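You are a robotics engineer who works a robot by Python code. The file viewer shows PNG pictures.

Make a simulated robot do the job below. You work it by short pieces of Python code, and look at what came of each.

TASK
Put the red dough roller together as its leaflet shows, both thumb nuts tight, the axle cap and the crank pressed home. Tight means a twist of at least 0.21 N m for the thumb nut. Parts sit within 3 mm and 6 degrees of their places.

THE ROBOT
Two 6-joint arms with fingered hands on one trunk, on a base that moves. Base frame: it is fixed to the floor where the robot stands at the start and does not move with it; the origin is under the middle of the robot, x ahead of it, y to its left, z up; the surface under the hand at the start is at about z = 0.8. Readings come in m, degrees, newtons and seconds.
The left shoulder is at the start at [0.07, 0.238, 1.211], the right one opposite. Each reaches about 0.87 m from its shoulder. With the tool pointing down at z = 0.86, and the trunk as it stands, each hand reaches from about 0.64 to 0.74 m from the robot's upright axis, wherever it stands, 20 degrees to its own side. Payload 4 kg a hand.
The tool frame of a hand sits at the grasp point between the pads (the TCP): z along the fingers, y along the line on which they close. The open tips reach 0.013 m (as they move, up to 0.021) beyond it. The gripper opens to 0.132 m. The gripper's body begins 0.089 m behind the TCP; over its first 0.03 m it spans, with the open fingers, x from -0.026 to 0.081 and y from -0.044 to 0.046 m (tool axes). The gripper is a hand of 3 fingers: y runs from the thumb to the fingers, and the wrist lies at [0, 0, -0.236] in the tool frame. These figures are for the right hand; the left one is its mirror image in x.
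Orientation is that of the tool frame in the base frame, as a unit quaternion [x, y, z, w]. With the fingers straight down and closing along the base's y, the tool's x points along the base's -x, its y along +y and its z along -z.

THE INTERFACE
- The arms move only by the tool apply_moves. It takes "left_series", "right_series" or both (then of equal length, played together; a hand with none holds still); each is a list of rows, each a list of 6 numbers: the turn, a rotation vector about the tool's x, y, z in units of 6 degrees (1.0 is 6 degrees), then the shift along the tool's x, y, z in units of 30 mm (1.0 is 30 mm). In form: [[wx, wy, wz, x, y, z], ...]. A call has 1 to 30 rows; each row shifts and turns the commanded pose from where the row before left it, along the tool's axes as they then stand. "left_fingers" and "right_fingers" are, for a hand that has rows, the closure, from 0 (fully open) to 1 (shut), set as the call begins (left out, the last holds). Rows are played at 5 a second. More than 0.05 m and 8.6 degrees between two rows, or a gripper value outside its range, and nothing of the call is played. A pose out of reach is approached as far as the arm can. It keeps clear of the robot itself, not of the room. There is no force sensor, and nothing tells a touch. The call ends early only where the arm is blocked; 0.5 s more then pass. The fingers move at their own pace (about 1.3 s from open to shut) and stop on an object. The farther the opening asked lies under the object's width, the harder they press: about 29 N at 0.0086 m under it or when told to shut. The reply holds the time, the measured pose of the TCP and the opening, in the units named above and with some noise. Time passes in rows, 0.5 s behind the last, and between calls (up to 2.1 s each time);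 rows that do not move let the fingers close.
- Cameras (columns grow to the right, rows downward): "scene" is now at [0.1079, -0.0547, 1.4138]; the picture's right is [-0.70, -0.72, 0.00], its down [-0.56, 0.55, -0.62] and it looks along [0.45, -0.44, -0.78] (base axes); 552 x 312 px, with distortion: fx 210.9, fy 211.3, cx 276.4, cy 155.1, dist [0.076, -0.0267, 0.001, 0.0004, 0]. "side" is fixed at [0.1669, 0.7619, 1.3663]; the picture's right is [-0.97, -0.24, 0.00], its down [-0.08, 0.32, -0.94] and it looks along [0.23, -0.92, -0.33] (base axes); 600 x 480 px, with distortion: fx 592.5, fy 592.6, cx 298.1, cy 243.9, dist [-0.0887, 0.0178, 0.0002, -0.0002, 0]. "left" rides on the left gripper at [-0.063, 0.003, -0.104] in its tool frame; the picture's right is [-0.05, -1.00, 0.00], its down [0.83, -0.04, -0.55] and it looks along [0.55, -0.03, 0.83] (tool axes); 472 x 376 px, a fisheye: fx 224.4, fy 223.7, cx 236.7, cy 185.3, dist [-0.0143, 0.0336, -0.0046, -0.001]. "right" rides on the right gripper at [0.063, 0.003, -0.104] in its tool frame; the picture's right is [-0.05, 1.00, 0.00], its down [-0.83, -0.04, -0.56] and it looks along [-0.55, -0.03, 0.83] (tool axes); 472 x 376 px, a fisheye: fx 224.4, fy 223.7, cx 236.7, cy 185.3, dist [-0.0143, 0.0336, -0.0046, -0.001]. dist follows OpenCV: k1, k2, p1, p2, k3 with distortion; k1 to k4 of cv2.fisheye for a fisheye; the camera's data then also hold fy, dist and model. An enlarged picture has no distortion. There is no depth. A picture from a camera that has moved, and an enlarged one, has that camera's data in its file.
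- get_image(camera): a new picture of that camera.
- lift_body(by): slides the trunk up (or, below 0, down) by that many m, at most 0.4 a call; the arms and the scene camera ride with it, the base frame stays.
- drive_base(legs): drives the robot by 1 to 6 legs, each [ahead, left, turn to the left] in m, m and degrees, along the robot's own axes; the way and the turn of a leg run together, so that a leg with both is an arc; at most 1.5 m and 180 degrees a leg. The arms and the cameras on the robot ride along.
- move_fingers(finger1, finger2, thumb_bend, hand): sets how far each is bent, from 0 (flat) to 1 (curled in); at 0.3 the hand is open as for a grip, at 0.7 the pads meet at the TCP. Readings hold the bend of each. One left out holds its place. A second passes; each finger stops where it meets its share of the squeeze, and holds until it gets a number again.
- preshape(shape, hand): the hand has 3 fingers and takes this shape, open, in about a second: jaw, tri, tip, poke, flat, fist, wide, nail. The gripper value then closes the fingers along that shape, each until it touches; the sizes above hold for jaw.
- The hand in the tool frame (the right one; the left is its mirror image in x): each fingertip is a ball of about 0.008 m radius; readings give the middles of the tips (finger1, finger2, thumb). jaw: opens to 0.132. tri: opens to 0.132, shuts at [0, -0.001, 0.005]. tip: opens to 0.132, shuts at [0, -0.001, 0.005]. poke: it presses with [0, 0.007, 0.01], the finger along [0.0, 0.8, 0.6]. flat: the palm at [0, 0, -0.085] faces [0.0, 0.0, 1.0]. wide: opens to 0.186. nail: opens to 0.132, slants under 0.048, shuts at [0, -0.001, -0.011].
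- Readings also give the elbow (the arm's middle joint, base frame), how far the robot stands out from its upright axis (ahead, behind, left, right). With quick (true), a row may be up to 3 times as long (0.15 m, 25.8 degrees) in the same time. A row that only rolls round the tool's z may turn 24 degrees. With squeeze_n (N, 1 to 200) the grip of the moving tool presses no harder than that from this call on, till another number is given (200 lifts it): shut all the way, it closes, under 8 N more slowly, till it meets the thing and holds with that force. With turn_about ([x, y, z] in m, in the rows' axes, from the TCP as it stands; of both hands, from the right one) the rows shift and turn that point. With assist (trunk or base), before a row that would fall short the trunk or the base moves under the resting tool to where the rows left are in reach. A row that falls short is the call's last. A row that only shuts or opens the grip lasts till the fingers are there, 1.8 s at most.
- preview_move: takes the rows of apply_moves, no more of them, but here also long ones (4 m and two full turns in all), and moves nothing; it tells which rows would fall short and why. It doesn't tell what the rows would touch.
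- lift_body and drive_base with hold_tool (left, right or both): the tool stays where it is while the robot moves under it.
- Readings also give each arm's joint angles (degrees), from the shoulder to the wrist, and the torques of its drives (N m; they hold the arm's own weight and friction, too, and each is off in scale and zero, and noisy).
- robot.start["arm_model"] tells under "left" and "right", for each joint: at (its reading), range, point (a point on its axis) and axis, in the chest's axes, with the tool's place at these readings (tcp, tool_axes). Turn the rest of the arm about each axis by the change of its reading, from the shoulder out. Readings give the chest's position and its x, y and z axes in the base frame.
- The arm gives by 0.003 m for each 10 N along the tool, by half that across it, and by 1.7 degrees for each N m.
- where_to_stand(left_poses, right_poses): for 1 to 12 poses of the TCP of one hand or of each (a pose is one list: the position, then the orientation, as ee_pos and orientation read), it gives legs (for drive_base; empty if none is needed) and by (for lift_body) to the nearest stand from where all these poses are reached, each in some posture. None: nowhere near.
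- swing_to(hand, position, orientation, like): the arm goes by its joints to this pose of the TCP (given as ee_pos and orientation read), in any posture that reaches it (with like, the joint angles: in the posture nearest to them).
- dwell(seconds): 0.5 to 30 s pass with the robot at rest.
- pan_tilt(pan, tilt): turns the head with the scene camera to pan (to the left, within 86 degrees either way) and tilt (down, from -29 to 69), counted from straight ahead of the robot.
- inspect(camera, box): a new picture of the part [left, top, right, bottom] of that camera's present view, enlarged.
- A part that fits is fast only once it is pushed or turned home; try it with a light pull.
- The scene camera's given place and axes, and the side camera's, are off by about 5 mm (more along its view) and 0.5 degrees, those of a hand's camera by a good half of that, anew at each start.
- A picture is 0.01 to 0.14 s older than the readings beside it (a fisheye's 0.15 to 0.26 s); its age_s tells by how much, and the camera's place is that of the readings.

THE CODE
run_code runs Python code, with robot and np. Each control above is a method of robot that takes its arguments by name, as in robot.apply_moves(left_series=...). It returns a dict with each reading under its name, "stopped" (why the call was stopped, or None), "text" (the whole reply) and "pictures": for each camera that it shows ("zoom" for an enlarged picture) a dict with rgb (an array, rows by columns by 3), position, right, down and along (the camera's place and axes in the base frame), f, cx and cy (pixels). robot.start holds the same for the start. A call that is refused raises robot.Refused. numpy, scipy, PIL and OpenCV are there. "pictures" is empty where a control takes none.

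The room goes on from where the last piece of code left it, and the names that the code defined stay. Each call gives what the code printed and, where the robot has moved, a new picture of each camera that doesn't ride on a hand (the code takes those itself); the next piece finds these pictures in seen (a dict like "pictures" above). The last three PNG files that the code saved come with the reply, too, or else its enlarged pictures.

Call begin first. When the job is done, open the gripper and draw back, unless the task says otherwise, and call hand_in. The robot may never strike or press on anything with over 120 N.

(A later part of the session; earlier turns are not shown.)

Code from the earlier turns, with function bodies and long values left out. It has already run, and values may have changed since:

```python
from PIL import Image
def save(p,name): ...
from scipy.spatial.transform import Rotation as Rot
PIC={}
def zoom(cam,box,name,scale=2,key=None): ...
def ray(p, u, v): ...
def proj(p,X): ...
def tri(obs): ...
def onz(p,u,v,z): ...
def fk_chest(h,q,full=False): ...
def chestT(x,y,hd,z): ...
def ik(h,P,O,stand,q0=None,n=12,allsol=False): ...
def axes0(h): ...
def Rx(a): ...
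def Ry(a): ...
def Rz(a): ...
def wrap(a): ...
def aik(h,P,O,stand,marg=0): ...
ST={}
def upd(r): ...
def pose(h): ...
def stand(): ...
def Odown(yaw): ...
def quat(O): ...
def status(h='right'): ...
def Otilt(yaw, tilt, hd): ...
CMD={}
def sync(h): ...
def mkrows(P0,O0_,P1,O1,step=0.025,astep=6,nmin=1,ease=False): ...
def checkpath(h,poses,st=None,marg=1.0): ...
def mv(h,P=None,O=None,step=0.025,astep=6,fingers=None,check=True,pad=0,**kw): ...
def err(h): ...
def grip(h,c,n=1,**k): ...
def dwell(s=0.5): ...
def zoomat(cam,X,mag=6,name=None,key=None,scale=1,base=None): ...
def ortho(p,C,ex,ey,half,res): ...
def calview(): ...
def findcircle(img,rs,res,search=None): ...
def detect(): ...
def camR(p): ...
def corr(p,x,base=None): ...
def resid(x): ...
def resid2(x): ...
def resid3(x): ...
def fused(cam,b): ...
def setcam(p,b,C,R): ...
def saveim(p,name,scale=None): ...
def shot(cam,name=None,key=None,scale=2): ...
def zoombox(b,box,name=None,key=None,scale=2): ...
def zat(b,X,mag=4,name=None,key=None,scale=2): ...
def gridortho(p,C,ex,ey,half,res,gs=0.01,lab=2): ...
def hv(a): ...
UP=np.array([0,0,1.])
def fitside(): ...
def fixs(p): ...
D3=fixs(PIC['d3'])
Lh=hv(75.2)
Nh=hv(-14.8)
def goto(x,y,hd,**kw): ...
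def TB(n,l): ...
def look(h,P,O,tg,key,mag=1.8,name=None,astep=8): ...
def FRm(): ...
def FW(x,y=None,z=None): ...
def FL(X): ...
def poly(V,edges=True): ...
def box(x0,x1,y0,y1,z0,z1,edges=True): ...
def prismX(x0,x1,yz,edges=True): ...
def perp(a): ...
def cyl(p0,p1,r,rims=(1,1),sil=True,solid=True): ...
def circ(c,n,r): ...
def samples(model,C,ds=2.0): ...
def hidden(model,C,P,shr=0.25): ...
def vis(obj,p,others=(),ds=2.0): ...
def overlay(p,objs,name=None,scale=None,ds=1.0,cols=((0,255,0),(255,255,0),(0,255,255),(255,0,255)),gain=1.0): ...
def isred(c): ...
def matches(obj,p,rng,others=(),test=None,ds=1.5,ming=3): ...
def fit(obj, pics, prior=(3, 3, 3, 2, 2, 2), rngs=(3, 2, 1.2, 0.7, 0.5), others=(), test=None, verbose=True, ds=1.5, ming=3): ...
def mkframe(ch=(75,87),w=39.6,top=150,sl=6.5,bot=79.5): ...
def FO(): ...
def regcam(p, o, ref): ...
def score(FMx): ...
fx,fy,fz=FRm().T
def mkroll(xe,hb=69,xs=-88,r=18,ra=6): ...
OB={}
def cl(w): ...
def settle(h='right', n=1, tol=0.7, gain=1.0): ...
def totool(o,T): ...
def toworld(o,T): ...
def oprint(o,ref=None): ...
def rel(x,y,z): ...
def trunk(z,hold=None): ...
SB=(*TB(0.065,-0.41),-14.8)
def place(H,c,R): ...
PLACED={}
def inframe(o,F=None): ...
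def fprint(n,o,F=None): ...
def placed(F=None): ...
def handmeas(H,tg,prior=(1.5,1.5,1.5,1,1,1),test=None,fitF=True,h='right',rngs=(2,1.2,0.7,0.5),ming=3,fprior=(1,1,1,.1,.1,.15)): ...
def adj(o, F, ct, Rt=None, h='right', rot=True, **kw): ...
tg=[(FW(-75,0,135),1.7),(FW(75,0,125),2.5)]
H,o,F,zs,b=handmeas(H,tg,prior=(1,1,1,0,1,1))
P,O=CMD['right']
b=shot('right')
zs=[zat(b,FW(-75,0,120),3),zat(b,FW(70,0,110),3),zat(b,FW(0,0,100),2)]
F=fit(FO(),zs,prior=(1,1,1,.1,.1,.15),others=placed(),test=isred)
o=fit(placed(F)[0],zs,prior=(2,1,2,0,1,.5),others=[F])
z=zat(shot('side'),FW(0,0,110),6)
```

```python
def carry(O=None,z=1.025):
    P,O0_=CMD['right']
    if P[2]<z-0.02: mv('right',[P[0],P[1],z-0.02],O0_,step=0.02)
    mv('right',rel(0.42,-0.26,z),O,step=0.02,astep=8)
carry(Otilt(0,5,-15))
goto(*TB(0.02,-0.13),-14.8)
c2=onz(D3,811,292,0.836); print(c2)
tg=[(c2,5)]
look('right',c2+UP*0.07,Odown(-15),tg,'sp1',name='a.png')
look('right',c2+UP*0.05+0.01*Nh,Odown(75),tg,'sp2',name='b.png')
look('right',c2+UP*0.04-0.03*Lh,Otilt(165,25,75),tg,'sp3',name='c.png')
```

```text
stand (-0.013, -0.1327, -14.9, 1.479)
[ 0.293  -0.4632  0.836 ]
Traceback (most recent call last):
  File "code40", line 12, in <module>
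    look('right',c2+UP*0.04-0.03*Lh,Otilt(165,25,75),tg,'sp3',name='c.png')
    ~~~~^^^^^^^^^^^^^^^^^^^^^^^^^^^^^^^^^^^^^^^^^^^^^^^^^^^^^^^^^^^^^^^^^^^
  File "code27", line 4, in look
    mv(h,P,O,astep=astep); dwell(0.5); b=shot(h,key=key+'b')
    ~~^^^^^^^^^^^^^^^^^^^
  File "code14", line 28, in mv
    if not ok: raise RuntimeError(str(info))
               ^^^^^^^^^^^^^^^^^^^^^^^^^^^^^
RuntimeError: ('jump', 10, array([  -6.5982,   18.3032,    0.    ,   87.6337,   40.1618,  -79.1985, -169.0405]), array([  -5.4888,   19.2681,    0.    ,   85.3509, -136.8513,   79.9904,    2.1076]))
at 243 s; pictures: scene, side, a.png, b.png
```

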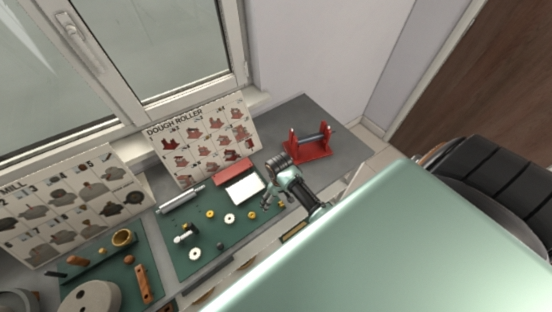

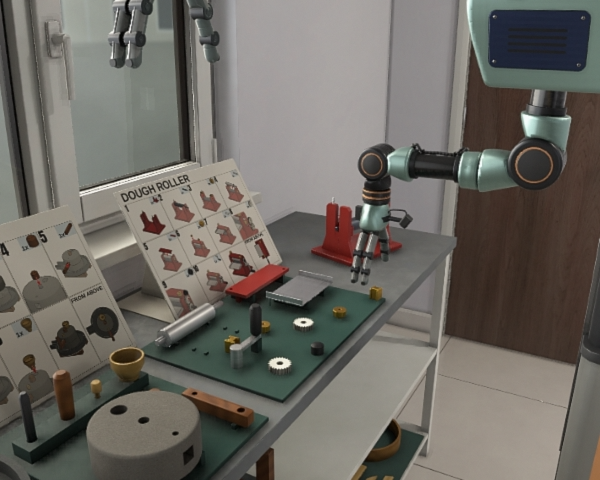

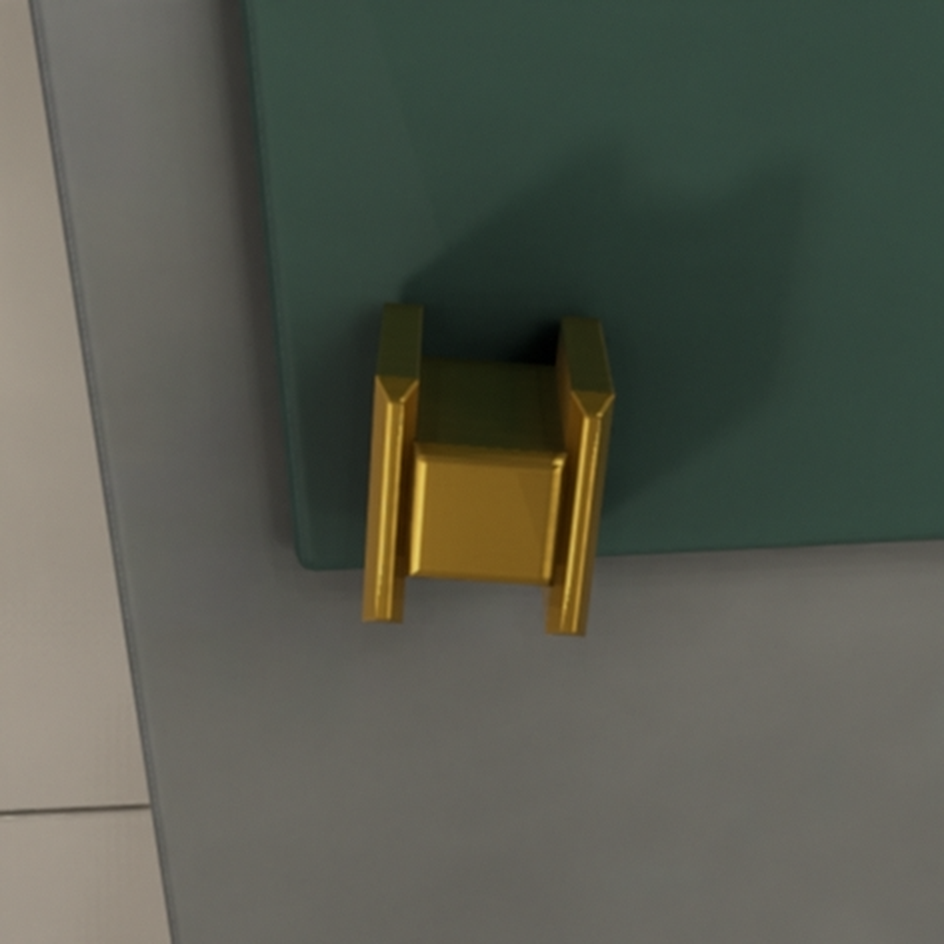

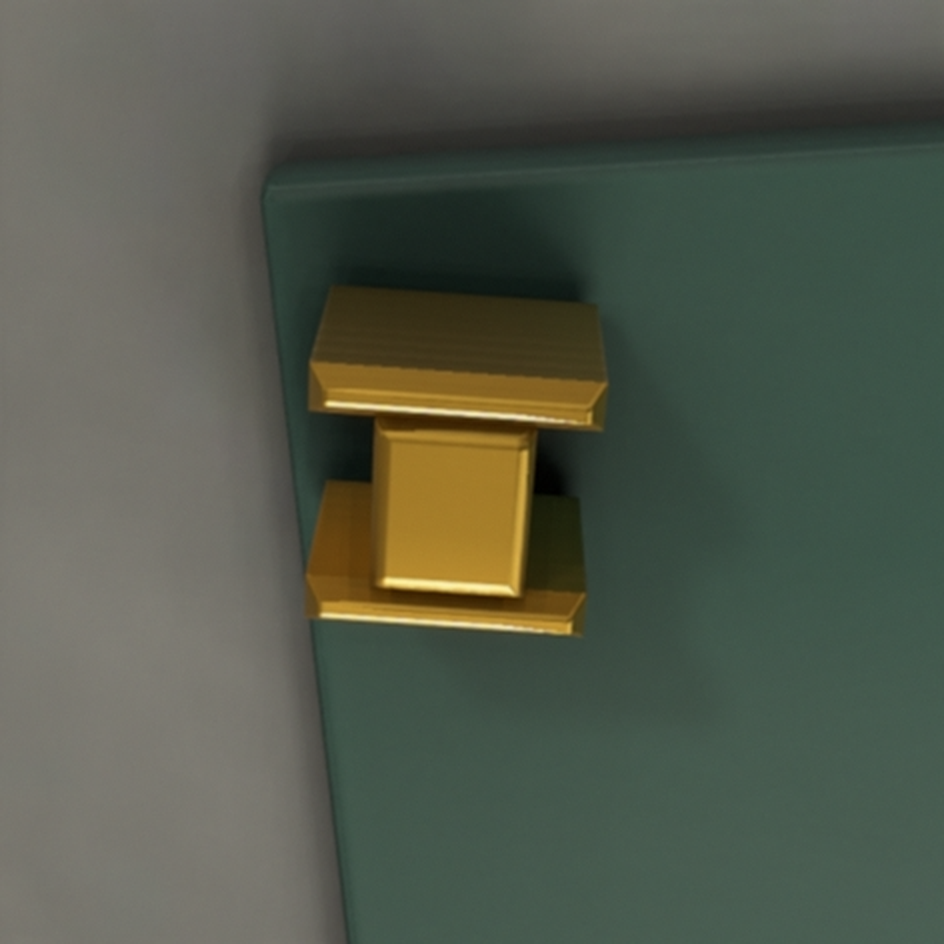

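```python
A=PIC['sp1'];B=PIC['sp2']
c,e=tri([(A,485,520),(B,452,512)]); print(c,e)
Rs=Rz(np.radians(-21.5))
a=gridortho(A,c-UP*0.0014,-Rs[:,1],-Rs[:,0],(0.018,0.018),0.00006,0.002,2); b_=gridortho(B,c-UP*0.0014,-Rs[:,1],-Rs[:,0],(0.018,0.018),0.00006,0.002,2)
Image.fromarray(np.hstack([a,b_])).save('a.png')
z=zat(shot('side'),c,6); a=gridortho(z,c+Rs[:,1]*0.0115-UP*0.014,-Rs[:,0],-UP,(0.025,0.022),0.00007,0.002,2); Image.fromarray(a).save('b.png')
```

```text
[ 0.2935 -0.4653  0.8357] [0.2, 0.2]
at 243 s; pictures: a.png, b.png
```

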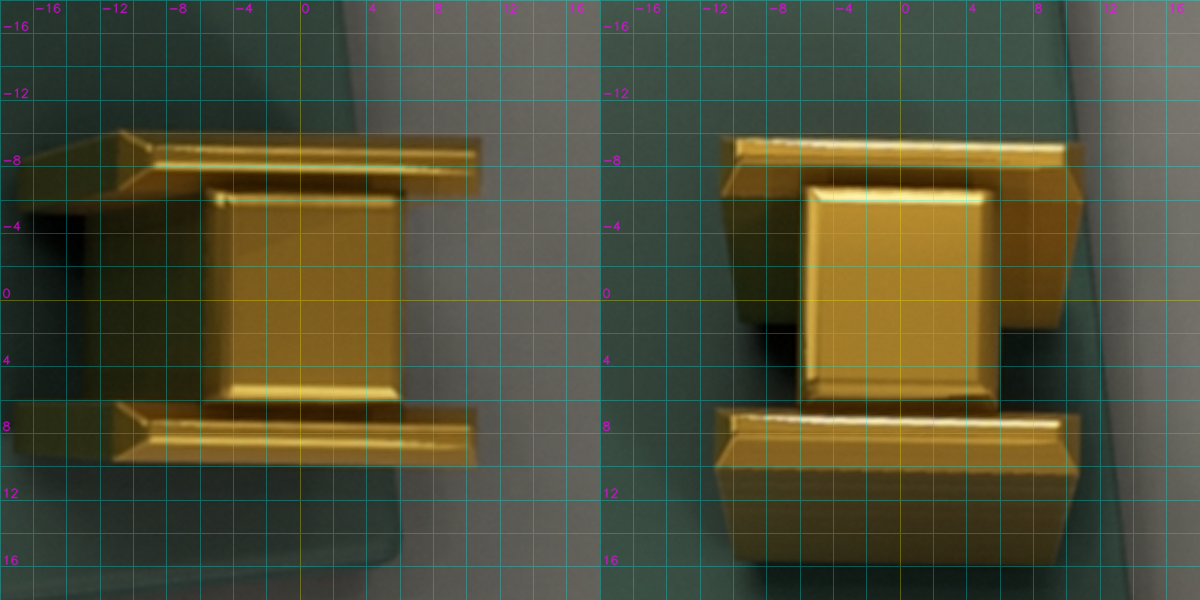

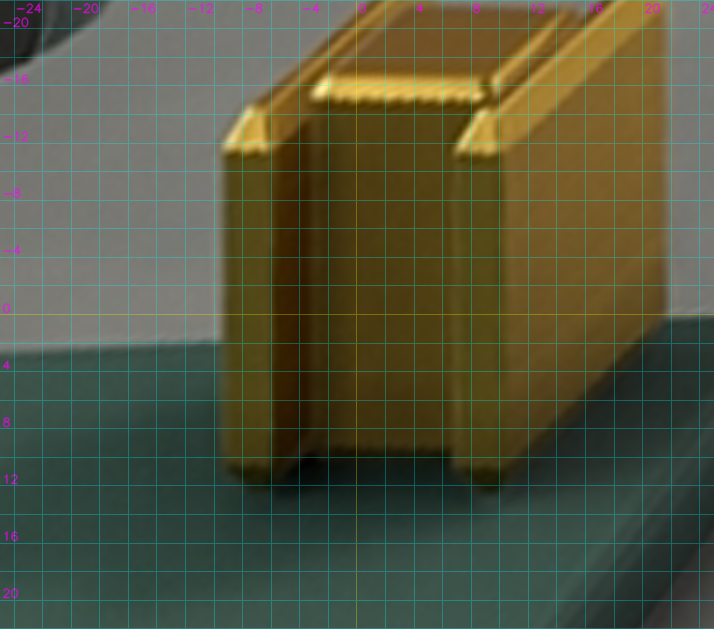

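```python
def chbox(x0,x1,y0,y1,h,hc,ins,edges=True):
    V=[[x,y,z] for x in(x0,x1) for y in(y0,y1) for z in(-h+hc,h-hc)]+[[x,y,z] for x in(x0+ins,x1-ins) for y in(y0+ins,y1-ins) for z in(-h,h)]
    return poly(V,edges)
def mkspacer():
    M=[chbox(6.5,10,-11,11,13.75,2.75,1.3),chbox(-10,-6.5,-11,11,13.75,2.75,1.3),chbox(-6.6,6.6,-6,6,13.75,1.2,1.0)]
    for m in M[:2]: m['ed']=[(a,b) for a,b in m['ed'] if max(abs(a[2]),abs(b[2]))<13 or (abs(a[2]-b[2])>1)]
    M[2]['ed']=[(a,b) for a,b in M[2]['ed'] if max(abs(a[2]),abs(b[2]))<13 and abs(a[0]-b[0])>1]
    return M
SPM=mkspacer()
def isbrass(c): return (c[...,0]>0.85*c[...,1])&(c[...,2]<0.62*c[...,1])
o=fit((SPM,np.array([c[0],c[1],0.8218]),Rz(np.radians(-22.5))),[A,B,z],prior=(2,2,1,0,0,3),rngs=(1.5,1,0.6,0.4),test=isbrass,ds=0.7); oprint(o); OB['sp2']=o
overlay(B,[o],'a.png',ds=0.7)
def yawof(v): return np.degrees(np.arctan2(v[1],v[0]))
Og=Odown(yawof(o[2][:,0])); Pg=o[1]+UP*(0.007+0.005)
mv('right',Pg+UP*0.05,Og,astep=8,fingers=cl(0.036)); print(settle())
mv('right',Pg+UP*0.012,Og,step=0.012); dwell()
b=shot('right'); z1=zat(b,o[1],4); o2=fit(o,[z1],prior=(1.5,1.5,.7,0,0,1),rngs=(1.5,1,0.6,0.4),test=isbrass,ds=0.7)
oprint(o2,b['tool']); overlay(z1,[o2],'b.png',ds=0.7)
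```

```text
fit d [ 0.09 -0.13 -0.01 -0.   -0.    0.09] n [426, 364, 330] med 0.13
c [ 293.53 -465.48  821.79] X [ 0.9245 -0.3813  0.    ] Y [ 0.3813  0.9245 -0.    ] Z [-0.  0.  1.]
[ 0.2473  0.3247 -2.1745]
fit d [ 0.59 -0.19  0.36 -0.   -0.   -0.14] n [424] med 0.062
c [-0.93  1.41 25.76] X [-0.0039  1.      0.    ] Y [1.     0.0039 0.0045] Z [ 0.0045  0.     -1.    ]
at 249 s; pictures: scene, side, a.png, b.png
```

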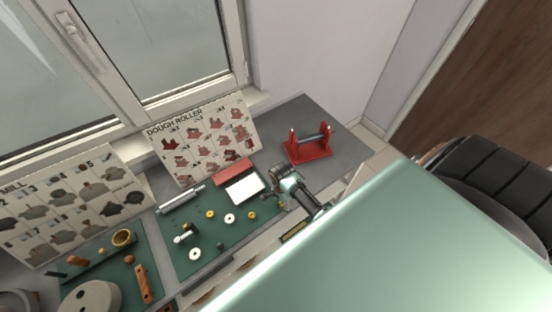

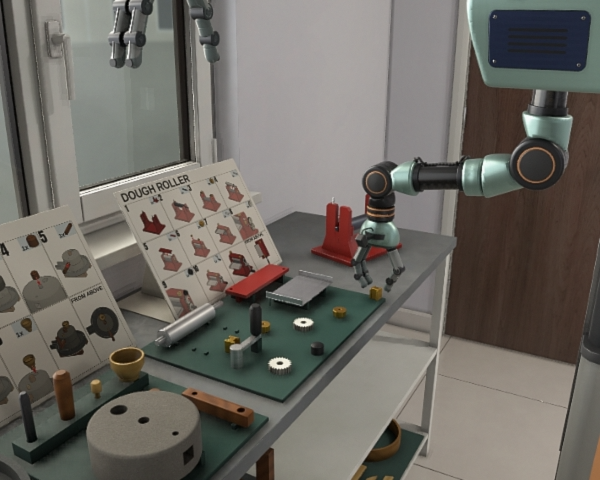

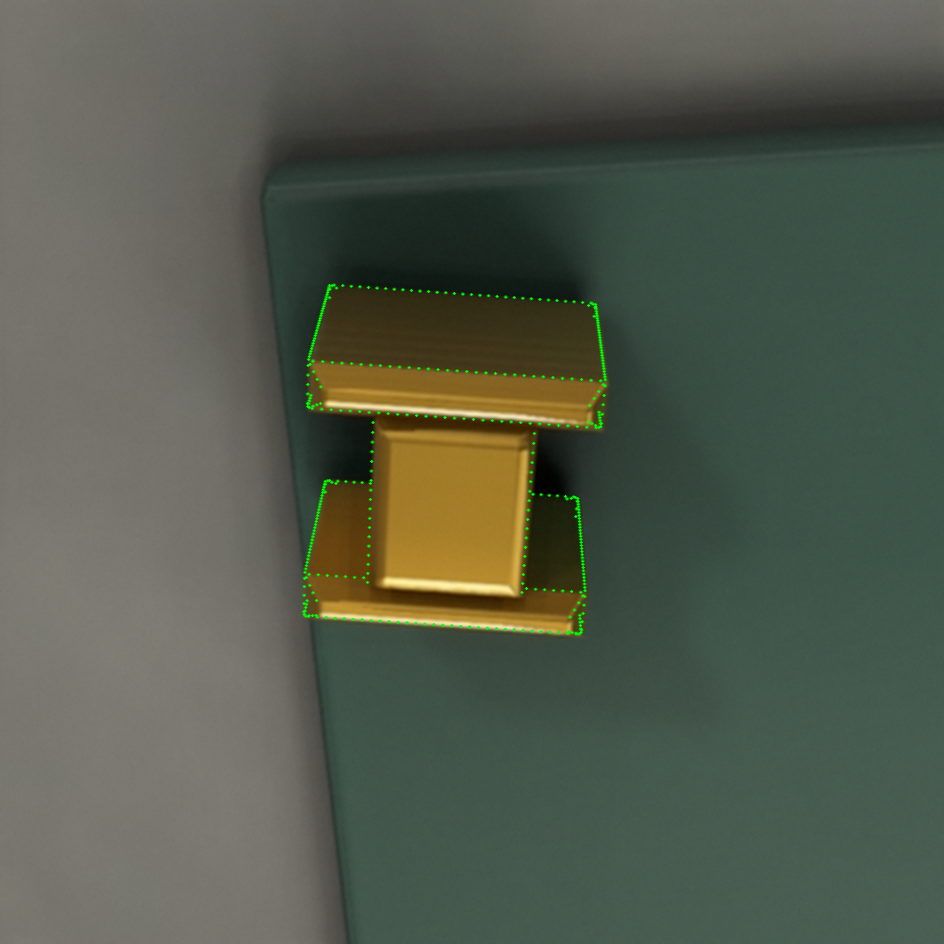

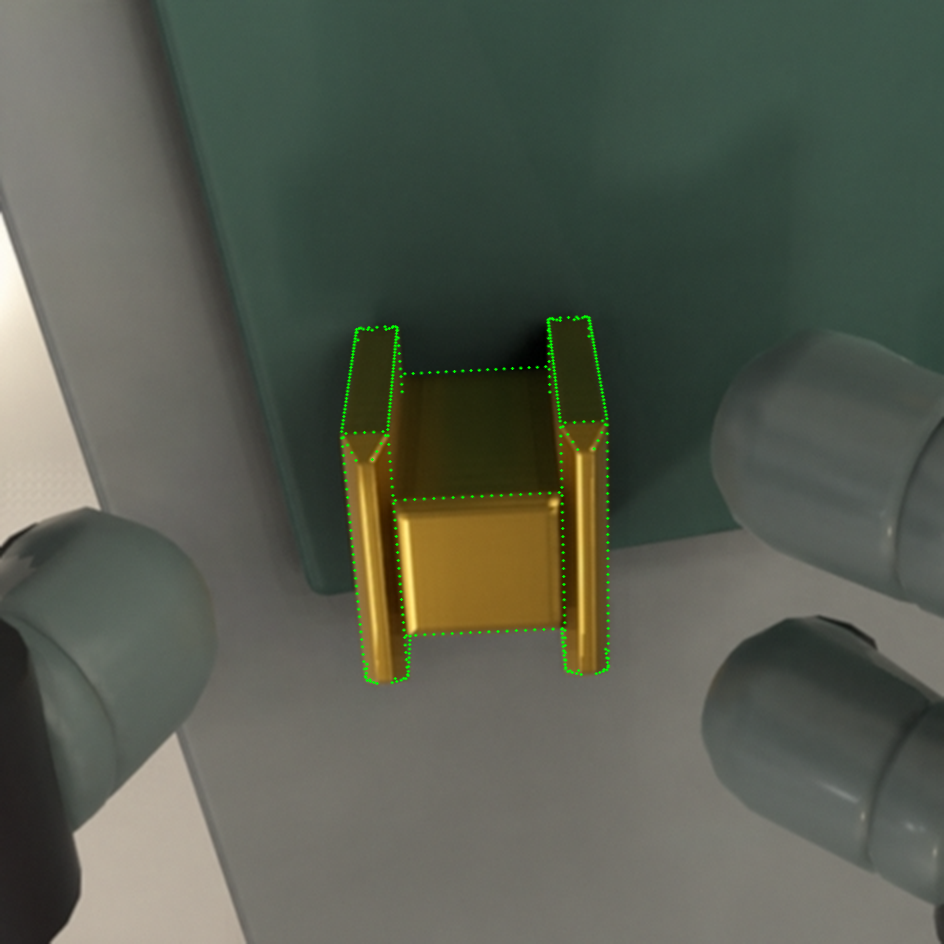

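```python
def tmove(d,h='right',rv=None,**kw):
    P,O=CMD[h]; return mv(h,P+O@np.array(d,float)*1e-3,O if rv is None else O@Rot.from_rotvec(np.radians(rv)).as_matrix(),**kw)
def wmove(d,h='right',**kw):
    P,O=CMD[h]; return mv(h,P+np.array(d,float)*1e-3,O,**kw)
def inhand(H,tgs,prior,test=None,rngs=(2,1.2,0.7,0.4),ds=0.7,name='a.png',h='right',ming=3,side=False):
    dwell(0.5); b=shot(h); o=toworld(H,b['tool'])
    zs=[z for z in (zat(b,o[1]+o[2]@np.array(x,float)*1e-3,m) for x,m in tgs) if z is not None]
    if side: zs.append(zat(shot('side'),o[1],6))
    o=fit(o,zs,prior=prior,test=test,rngs=rngs,ds=ds,ming=ming); H=totool(o,b['tool']); oprint(H)
    if name: overlay(zs[0],[o],name,ds=max(ds,1),gain=1.2)
    return H,o,zs,b
tmove([-0.9,1.7,0]); tmove([0,0,13.5],step=0.007)
grip('right',1.0,2,squeeze_n=14); dwell(0.5); print(ST['right_gripper_width'],ST['right_fingertips'])
wmove([0,0,30],step=0.008)
H=(SPM,np.array([0,-0.0003,0.012]),totool(o2,b['tool'])[2])
H,o,zs,b=inhand(H,[((0,0,0),4)],(2,2,2,4,4,4),isbrass)
print(ST['right_gripper_width'],ST['right_fingertips'])
z=zat(shot('side'),o[1],6); overlay(z,[o],'b.png',ds=1.5)
```

```text
0.0162 [[0.012, 0.0146, 0.0049], [-0.0117, 0.0151, 0.0042], [0.0001, -0.0179, 0.0039]]
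fit d [-1.11 -0.39  0.99 -0.97  1.26  1.19] n [382] med 0.067
c [-0.38 -1.41 11.01] X [0.0166 0.9996 0.0223] Y [ 0.9996 -0.017   0.0212] Z [ 0.0216  0.0219 -0.9995]
0.0162 [[0.012, 0.0146, 0.0049], [-0.0117, 0.0151, 0.0042], [0.0001, -0.0179, 0.0039]]
at 254 s; pictures: scene, side, a.png, b.png
```

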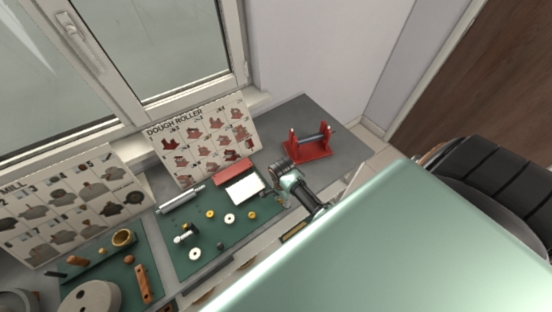

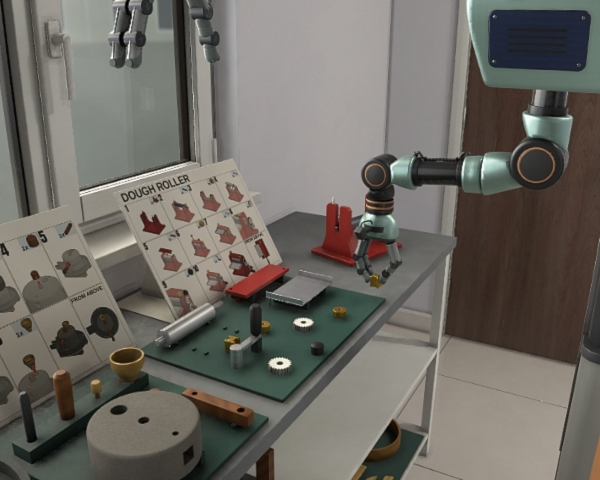

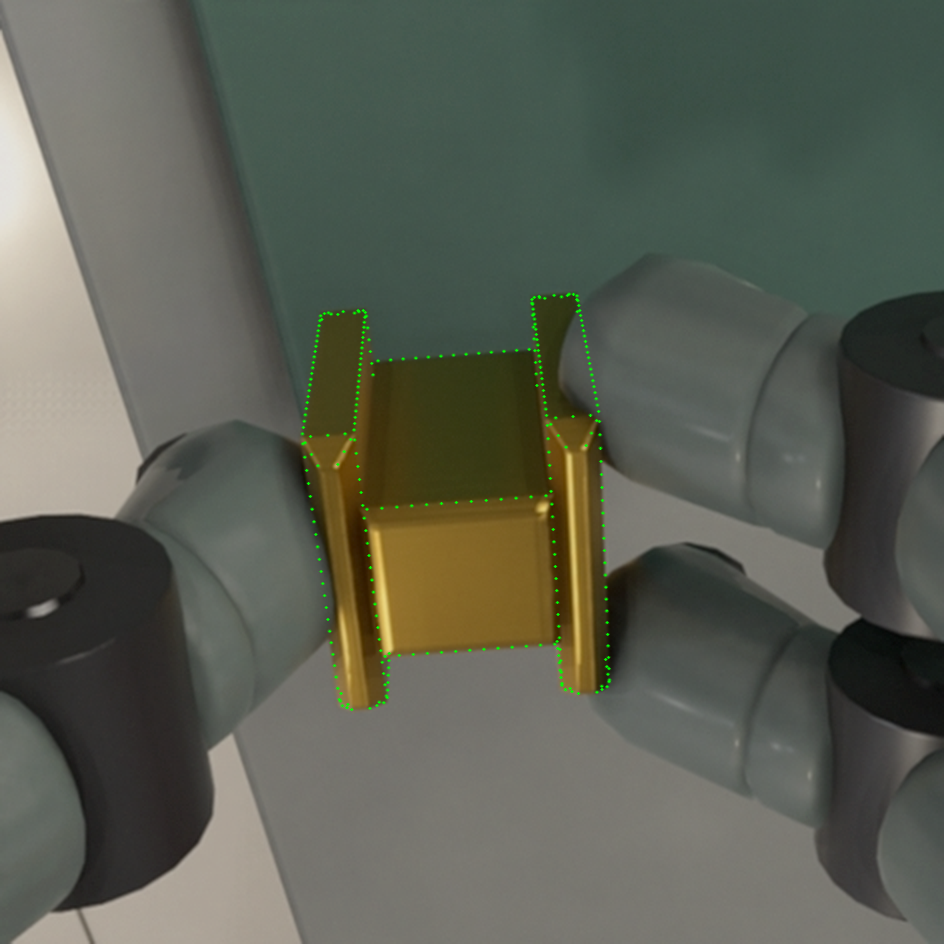

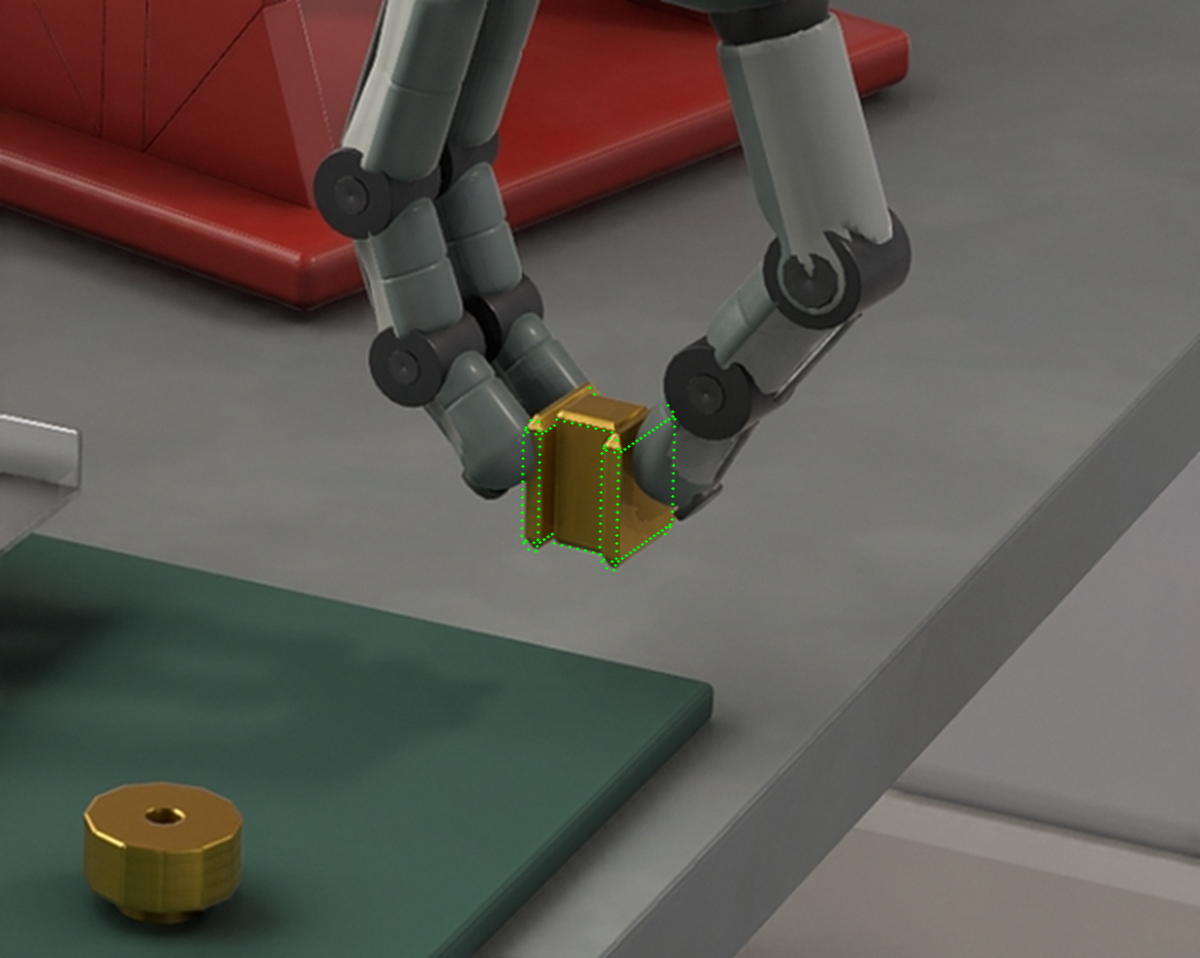

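```python
carry(Otilt(40,5,-15))
goto(*SB)
R180=Rz(np.pi)
P,O=place(H,FW(81,0,200),FRm()@R180); mv('right',P,O,step=0.02,astep=8)
P,O=place(H,FW(81,0,171),FRm()@R180); mv('right',P,O,step=0.01)
tg=[(FW(81,0,160),3),(FW(81,-20,140),2.5),(FW(-75,0,130),3)]
H,o,F,zs,b=handmeas(H,tg,prior=(1,1,1,2,2,2),test=isbrass,rngs=(1.2,0.7,0.4)); oprint(H)
overlay(zs[0],[o,F],'a.png',ds=1,gain=1.2)
z=zat(shot('side'),FW(81,0,150),6); overlay(z,[o,F],'c.png',ds=2)
```

```text
stand (-0.0398, -0.4124, -14.5, 1.479)
fit d [-0.17 -0.1  -0.36 -0.54  0.73 -0.44] n [170, 171, 127] med 0.118
fit d [-0.27 -0.6   0.09 -0.12 -0.18  0.09] n [157, 158, 496] med 0.138
part in frame [ 80.82   0.76 169.7 ] X [-0.9999  0.0109 -0.0071] Z [-0.0073 -0.0139  0.9999]
tool-cmd [-1.13  0.52 -0.6 ]
c [-0.49 -1.58 11.36] X [0.0086 0.9994 0.0348] Y [ 0.9995 -0.0097  0.0308] Z [ 0.0311  0.0346 -0.9989]
at 264 s; pictures: scene, side, a.png, c.png
```

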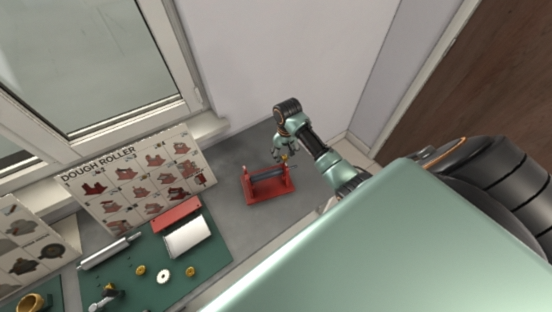

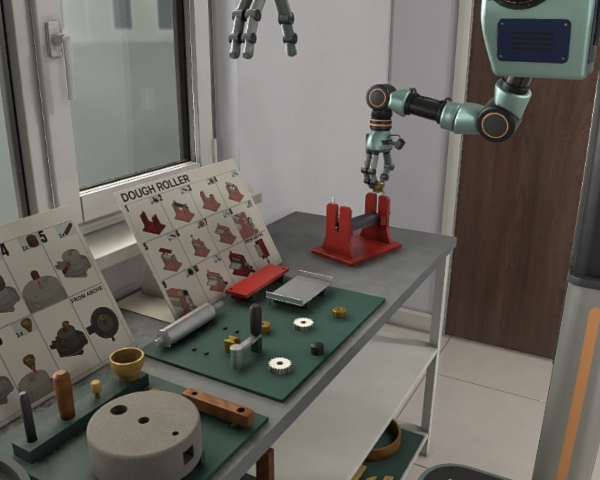

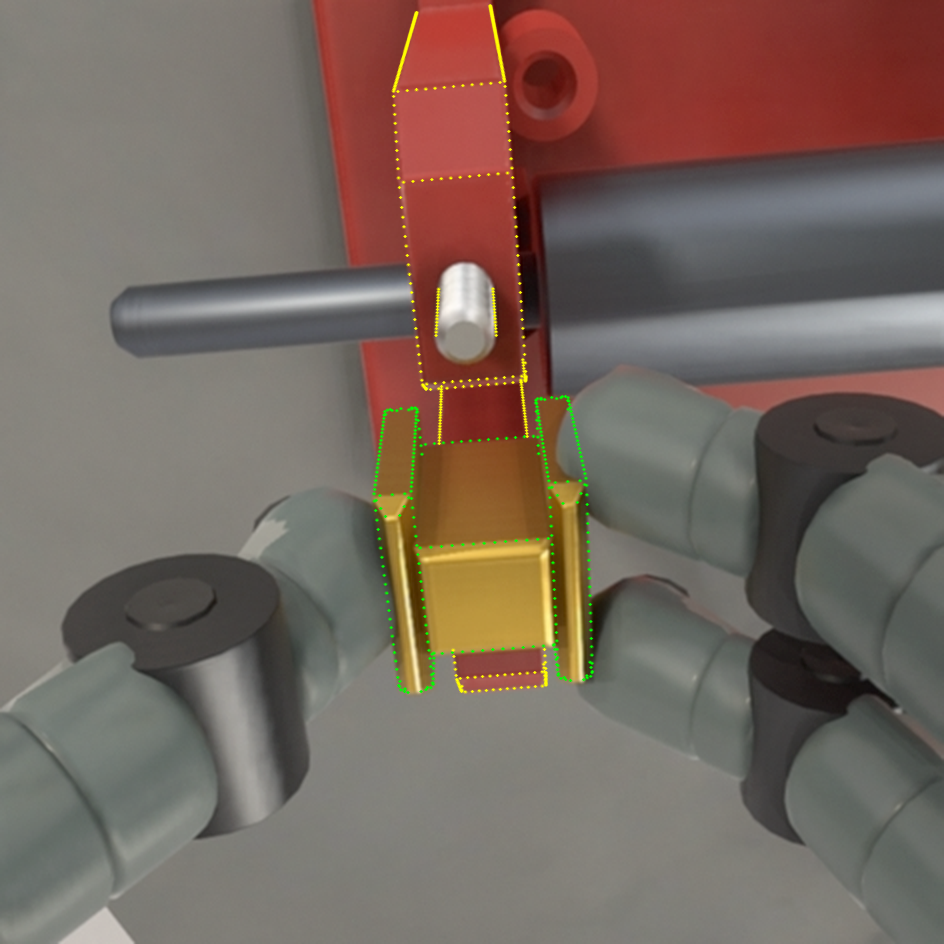

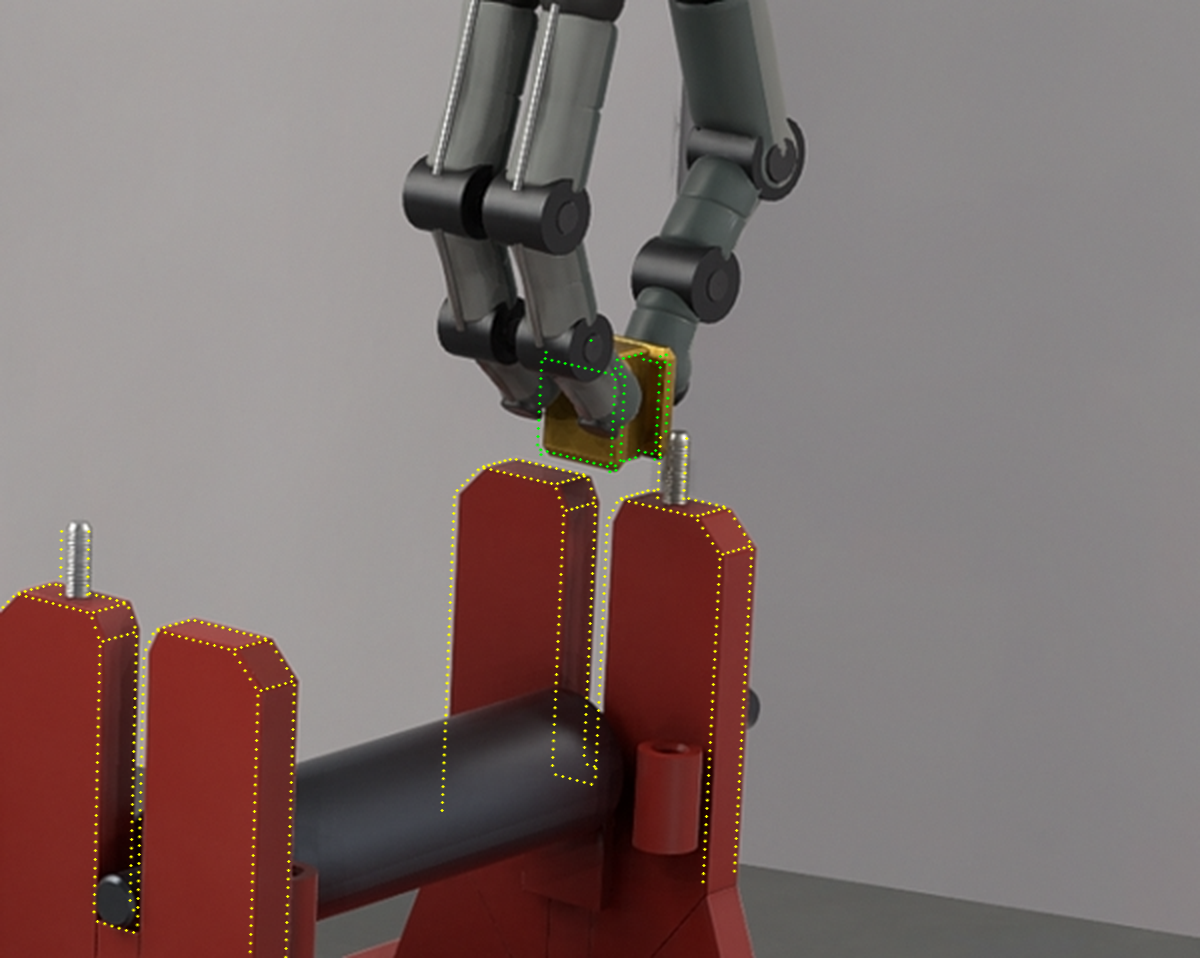

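```python
adj(o,F,(81,0,166.5),R180)
H,o,F,zs,b=handmeas(H,tg,prior=(.7,.7,.7,1,1,1),test=isbrass,rngs=(1.0,0.6,0.4))
adj(o,F,(81,0,164.5),R180,rot=False)
wmove([0,0,-16],step=0.002)
tg=[(FW(81,0,150),3),(FW(81,-20,140),2.5),(FW(-75,0,130),3)]
H2,o,F,zs,b=handmeas(H,tg,prior=(1,1,2,2,2,2),test=isbrass,rngs=(1.2,0.7,0.4)); oprint(H2)
overlay(zs[0],[o,F],'a.png',ds=1,gain=1.2)
```

```text
fit d [ 0.07  0.11  0.21 -0.   -0.53  0.04] n [172, 171, 153] med 0.119
fit d [ 0.52 -1.04  0.56 -0.12 -0.23  0.09] n [146, 147, 491] med 0.132
part in frame [ 81.05   0.45 166.85] X [-1.     -0.0048  0.0052] Z [0.0052 0.0014 1.    ]
tool-cmd [-0.42  0.62  0.07]
fit d [ 0.07 -0.26 -0.02 -0.73 -0.66  0.07] n [154, 157, 0] med 0.099
fit d [-0.32 -0.7   0.56 -0.06 -0.12  0.08] n [134, 132, 345] med 0.106
part in frame [ 81.32  -0.16 148.7 ] X [-0.9998 -0.0072  0.017 ] Z [ 0.0171 -0.0109  0.9998]
tool-cmd [-0.51  0.35  0.15]
c [-0.63 -1.44 11.17] X [0.0112 0.9998 0.0141] Y [ 0.999  -0.0118  0.0435] Z [ 0.0437  0.0136 -0.999 ]
at 268 s; pictures: scene, side, a.png
```

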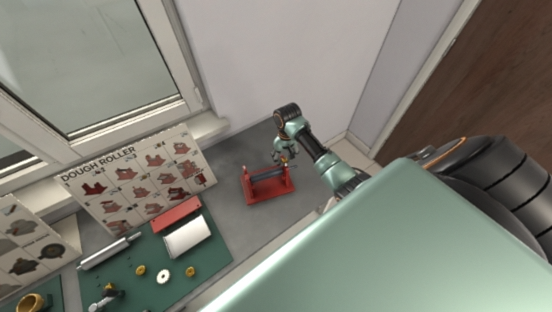

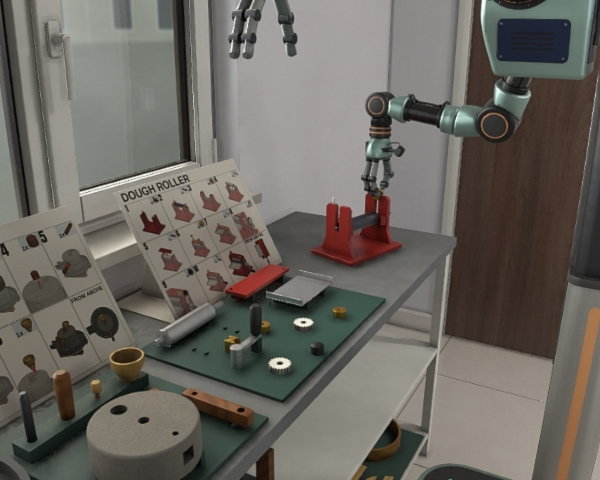

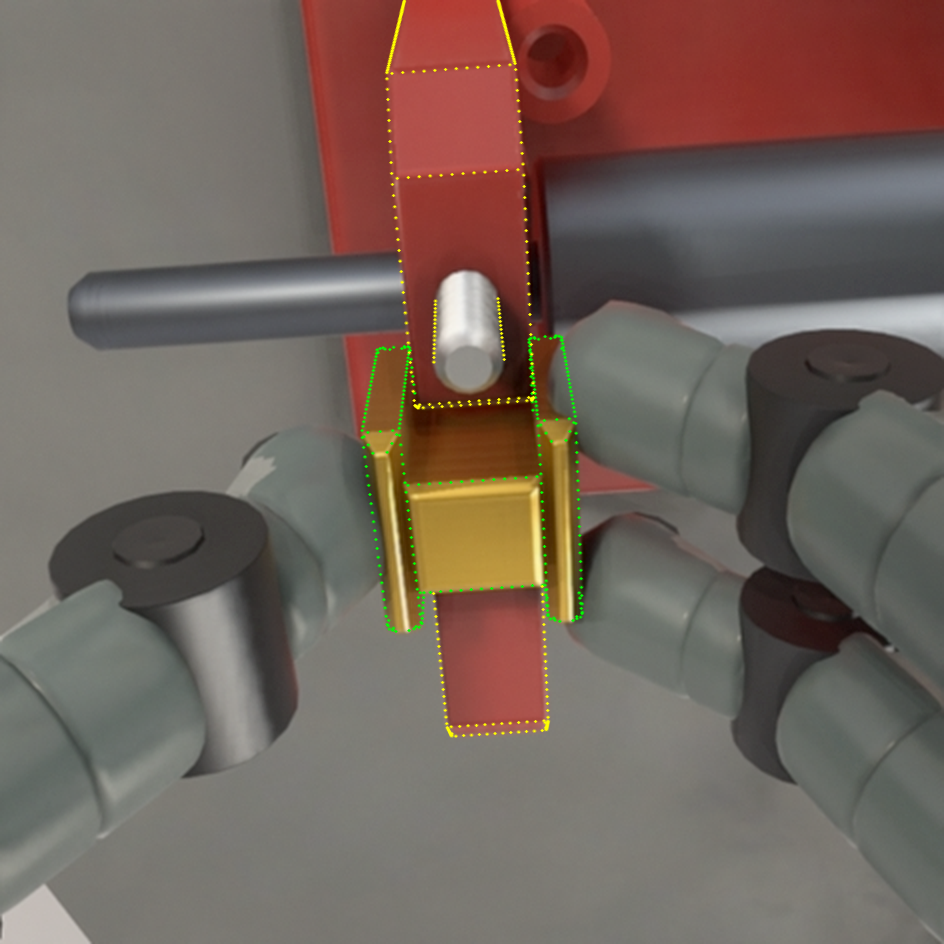

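```python
wmove(list(-fx*0.2+np.array([0,0,-22])),step=0.004); dwell(); print(err('right'),ST['right_fingertips'])
wmove([0,0,-20],step=0.003); dwell(); print(err('right'),ST['right_fingertips'])
b=shot('right'); zat(b,FW(81,0,115),3,'a.png')
grip('right',cl(0.036),2); dwell()
wmove([0,0,85],step=0.012)
PLACED['spf']=(SPM,np.array([81,0,105.25]),np.eye(3))
z=zat(shot('side'),FW(60,0,120),6); overlay(z,[FO()]+placed(),'c.png',ds=3)
```

```text
(array([-0.36,  0.13,  0.7 ]), array([-0.09,  0.01,  0.15])) [[0.0119, 0.0136, 0.0058], [-0.0116, 0.0143, 0.005], [0.0001, -0.0179, 0.0039]]
(array([-0.76, -0.17, -0.4 ]), array([-0.09,  0.01,  0.15])) [[0.0119, 0.0136, 0.0058], [-0.0116, 0.0143, 0.005], [0.0001, -0.0179, 0.0039]]
at 276 s; pictures: scene, side, a.png, c.png
```

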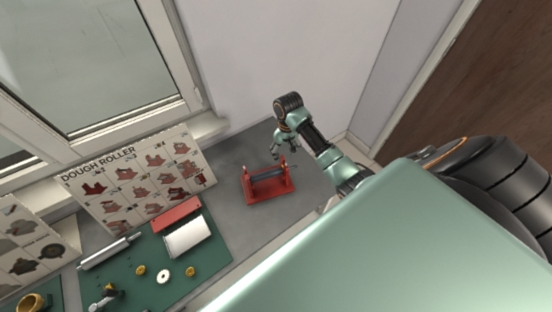

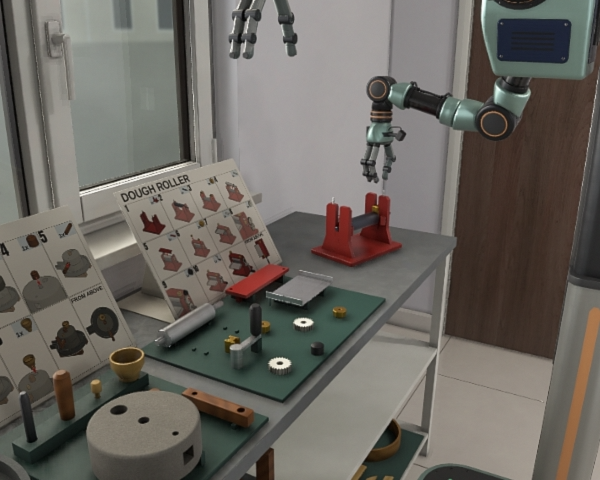

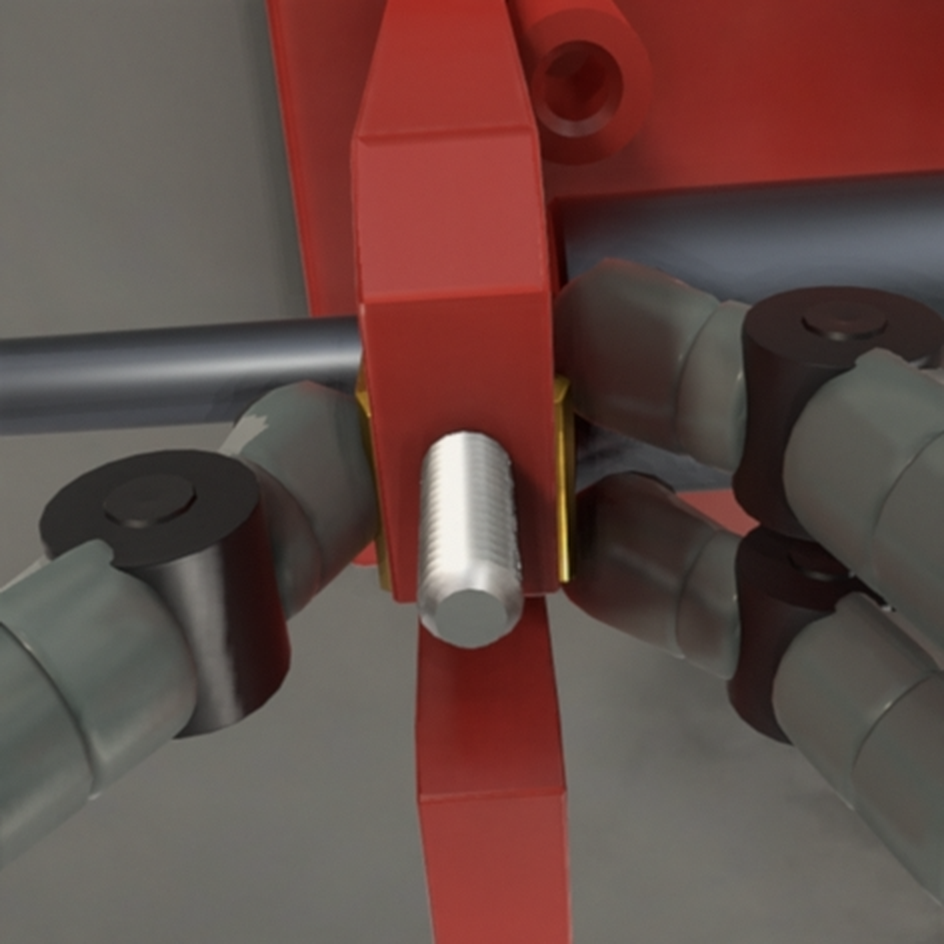

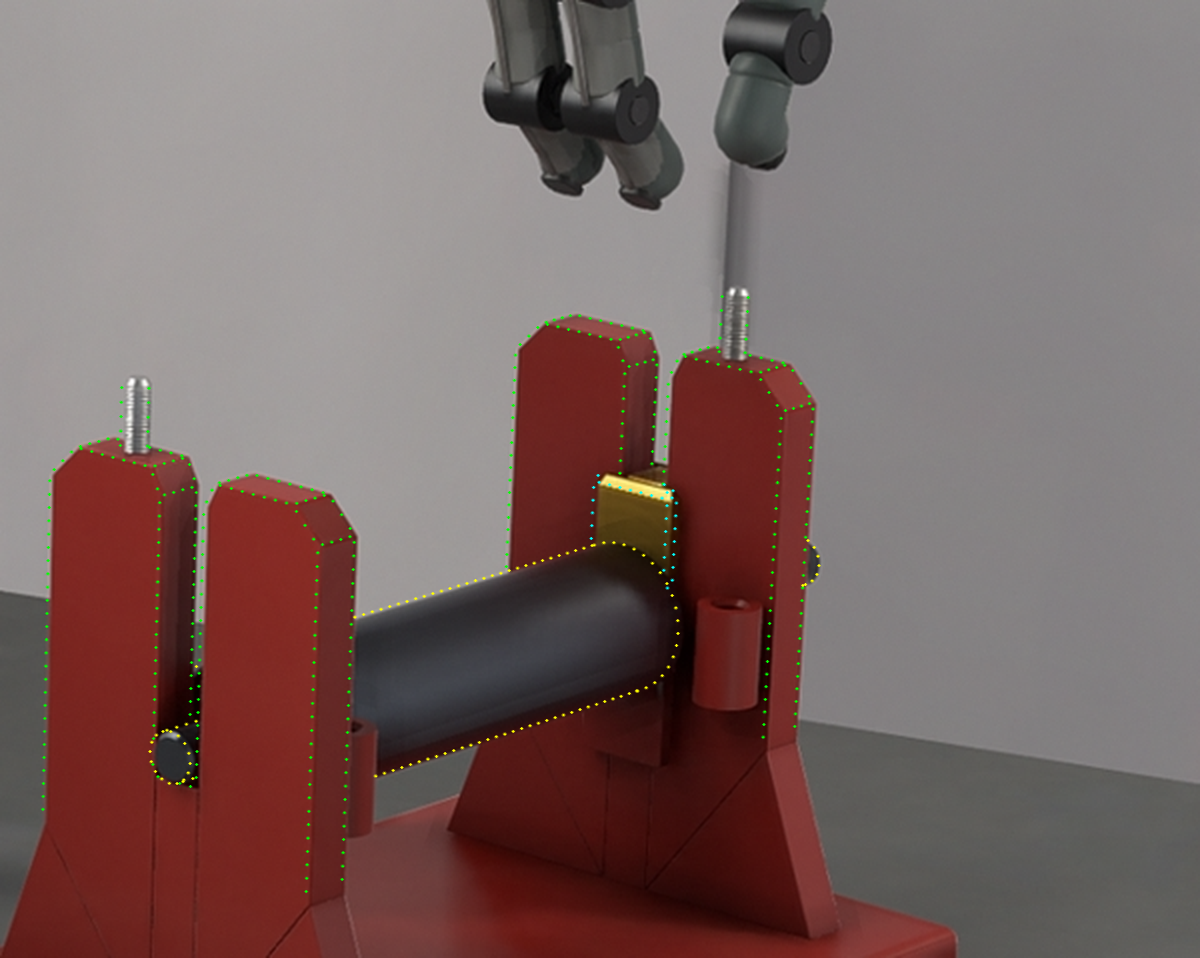

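```python
carry(Otilt(0,5,-15))
SA=(*TB(0.06,0.20),-14.8)
goto(*SA); print(ST['stands out'])
c1=np.array([0.5227,-0.1588,0.8218])
mv('right',c1+UP*0.13,Odown(-60),astep=8)
look('right',c1+UP*0.10,Odown(-98),[(c1,5),(c1-0.03*Nh,2.2)],'sq1')
o=fit((SPM,c1,Rz(np.radians(-98))),[PIC['sq1'],PIC['m1s']],prior=(2,2,0.5,0,0,5),rngs=(2,1.5,1,0.6,0.4),test=isbrass,ds=0.7); oprint(o); OB['sp1']=o
overlay(PIC['sq1'],[o],'a.png',ds=0.7); saveim(PIC['sq11'],'b.png')
Og=Odown(yawof(o[2][:,0])); Pg=o[1]+UP*(0.007+0.005)
print('grip',Og.T@(np.array([0.4809,-0.1736,0.902])-Pg),'hub',Og.T@(np.array([0.4977,-0.1119,0.8474])-Pg))
```

```text
stand (0.1026, 0.1778, -14.1, 1.4787)
[0.498, 0.263, 0.518, 0.325]
fit d [ 0.95  0.63 -1.24  0.    0.   -0.3 ] n [430, 188] med 0.113
c [ 523.19 -159.83  820.56] X [-0.1443 -0.9895 -0.    ] Y [ 0.9895 -0.1443  0.    ] Z [-0. -0.  1.]
grip [-0.0399  0.0197 -0.0694] hub [-0.0321 -0.0437 -0.0148]
at 287 s; pictures: scene, side, a.png, b.png
```

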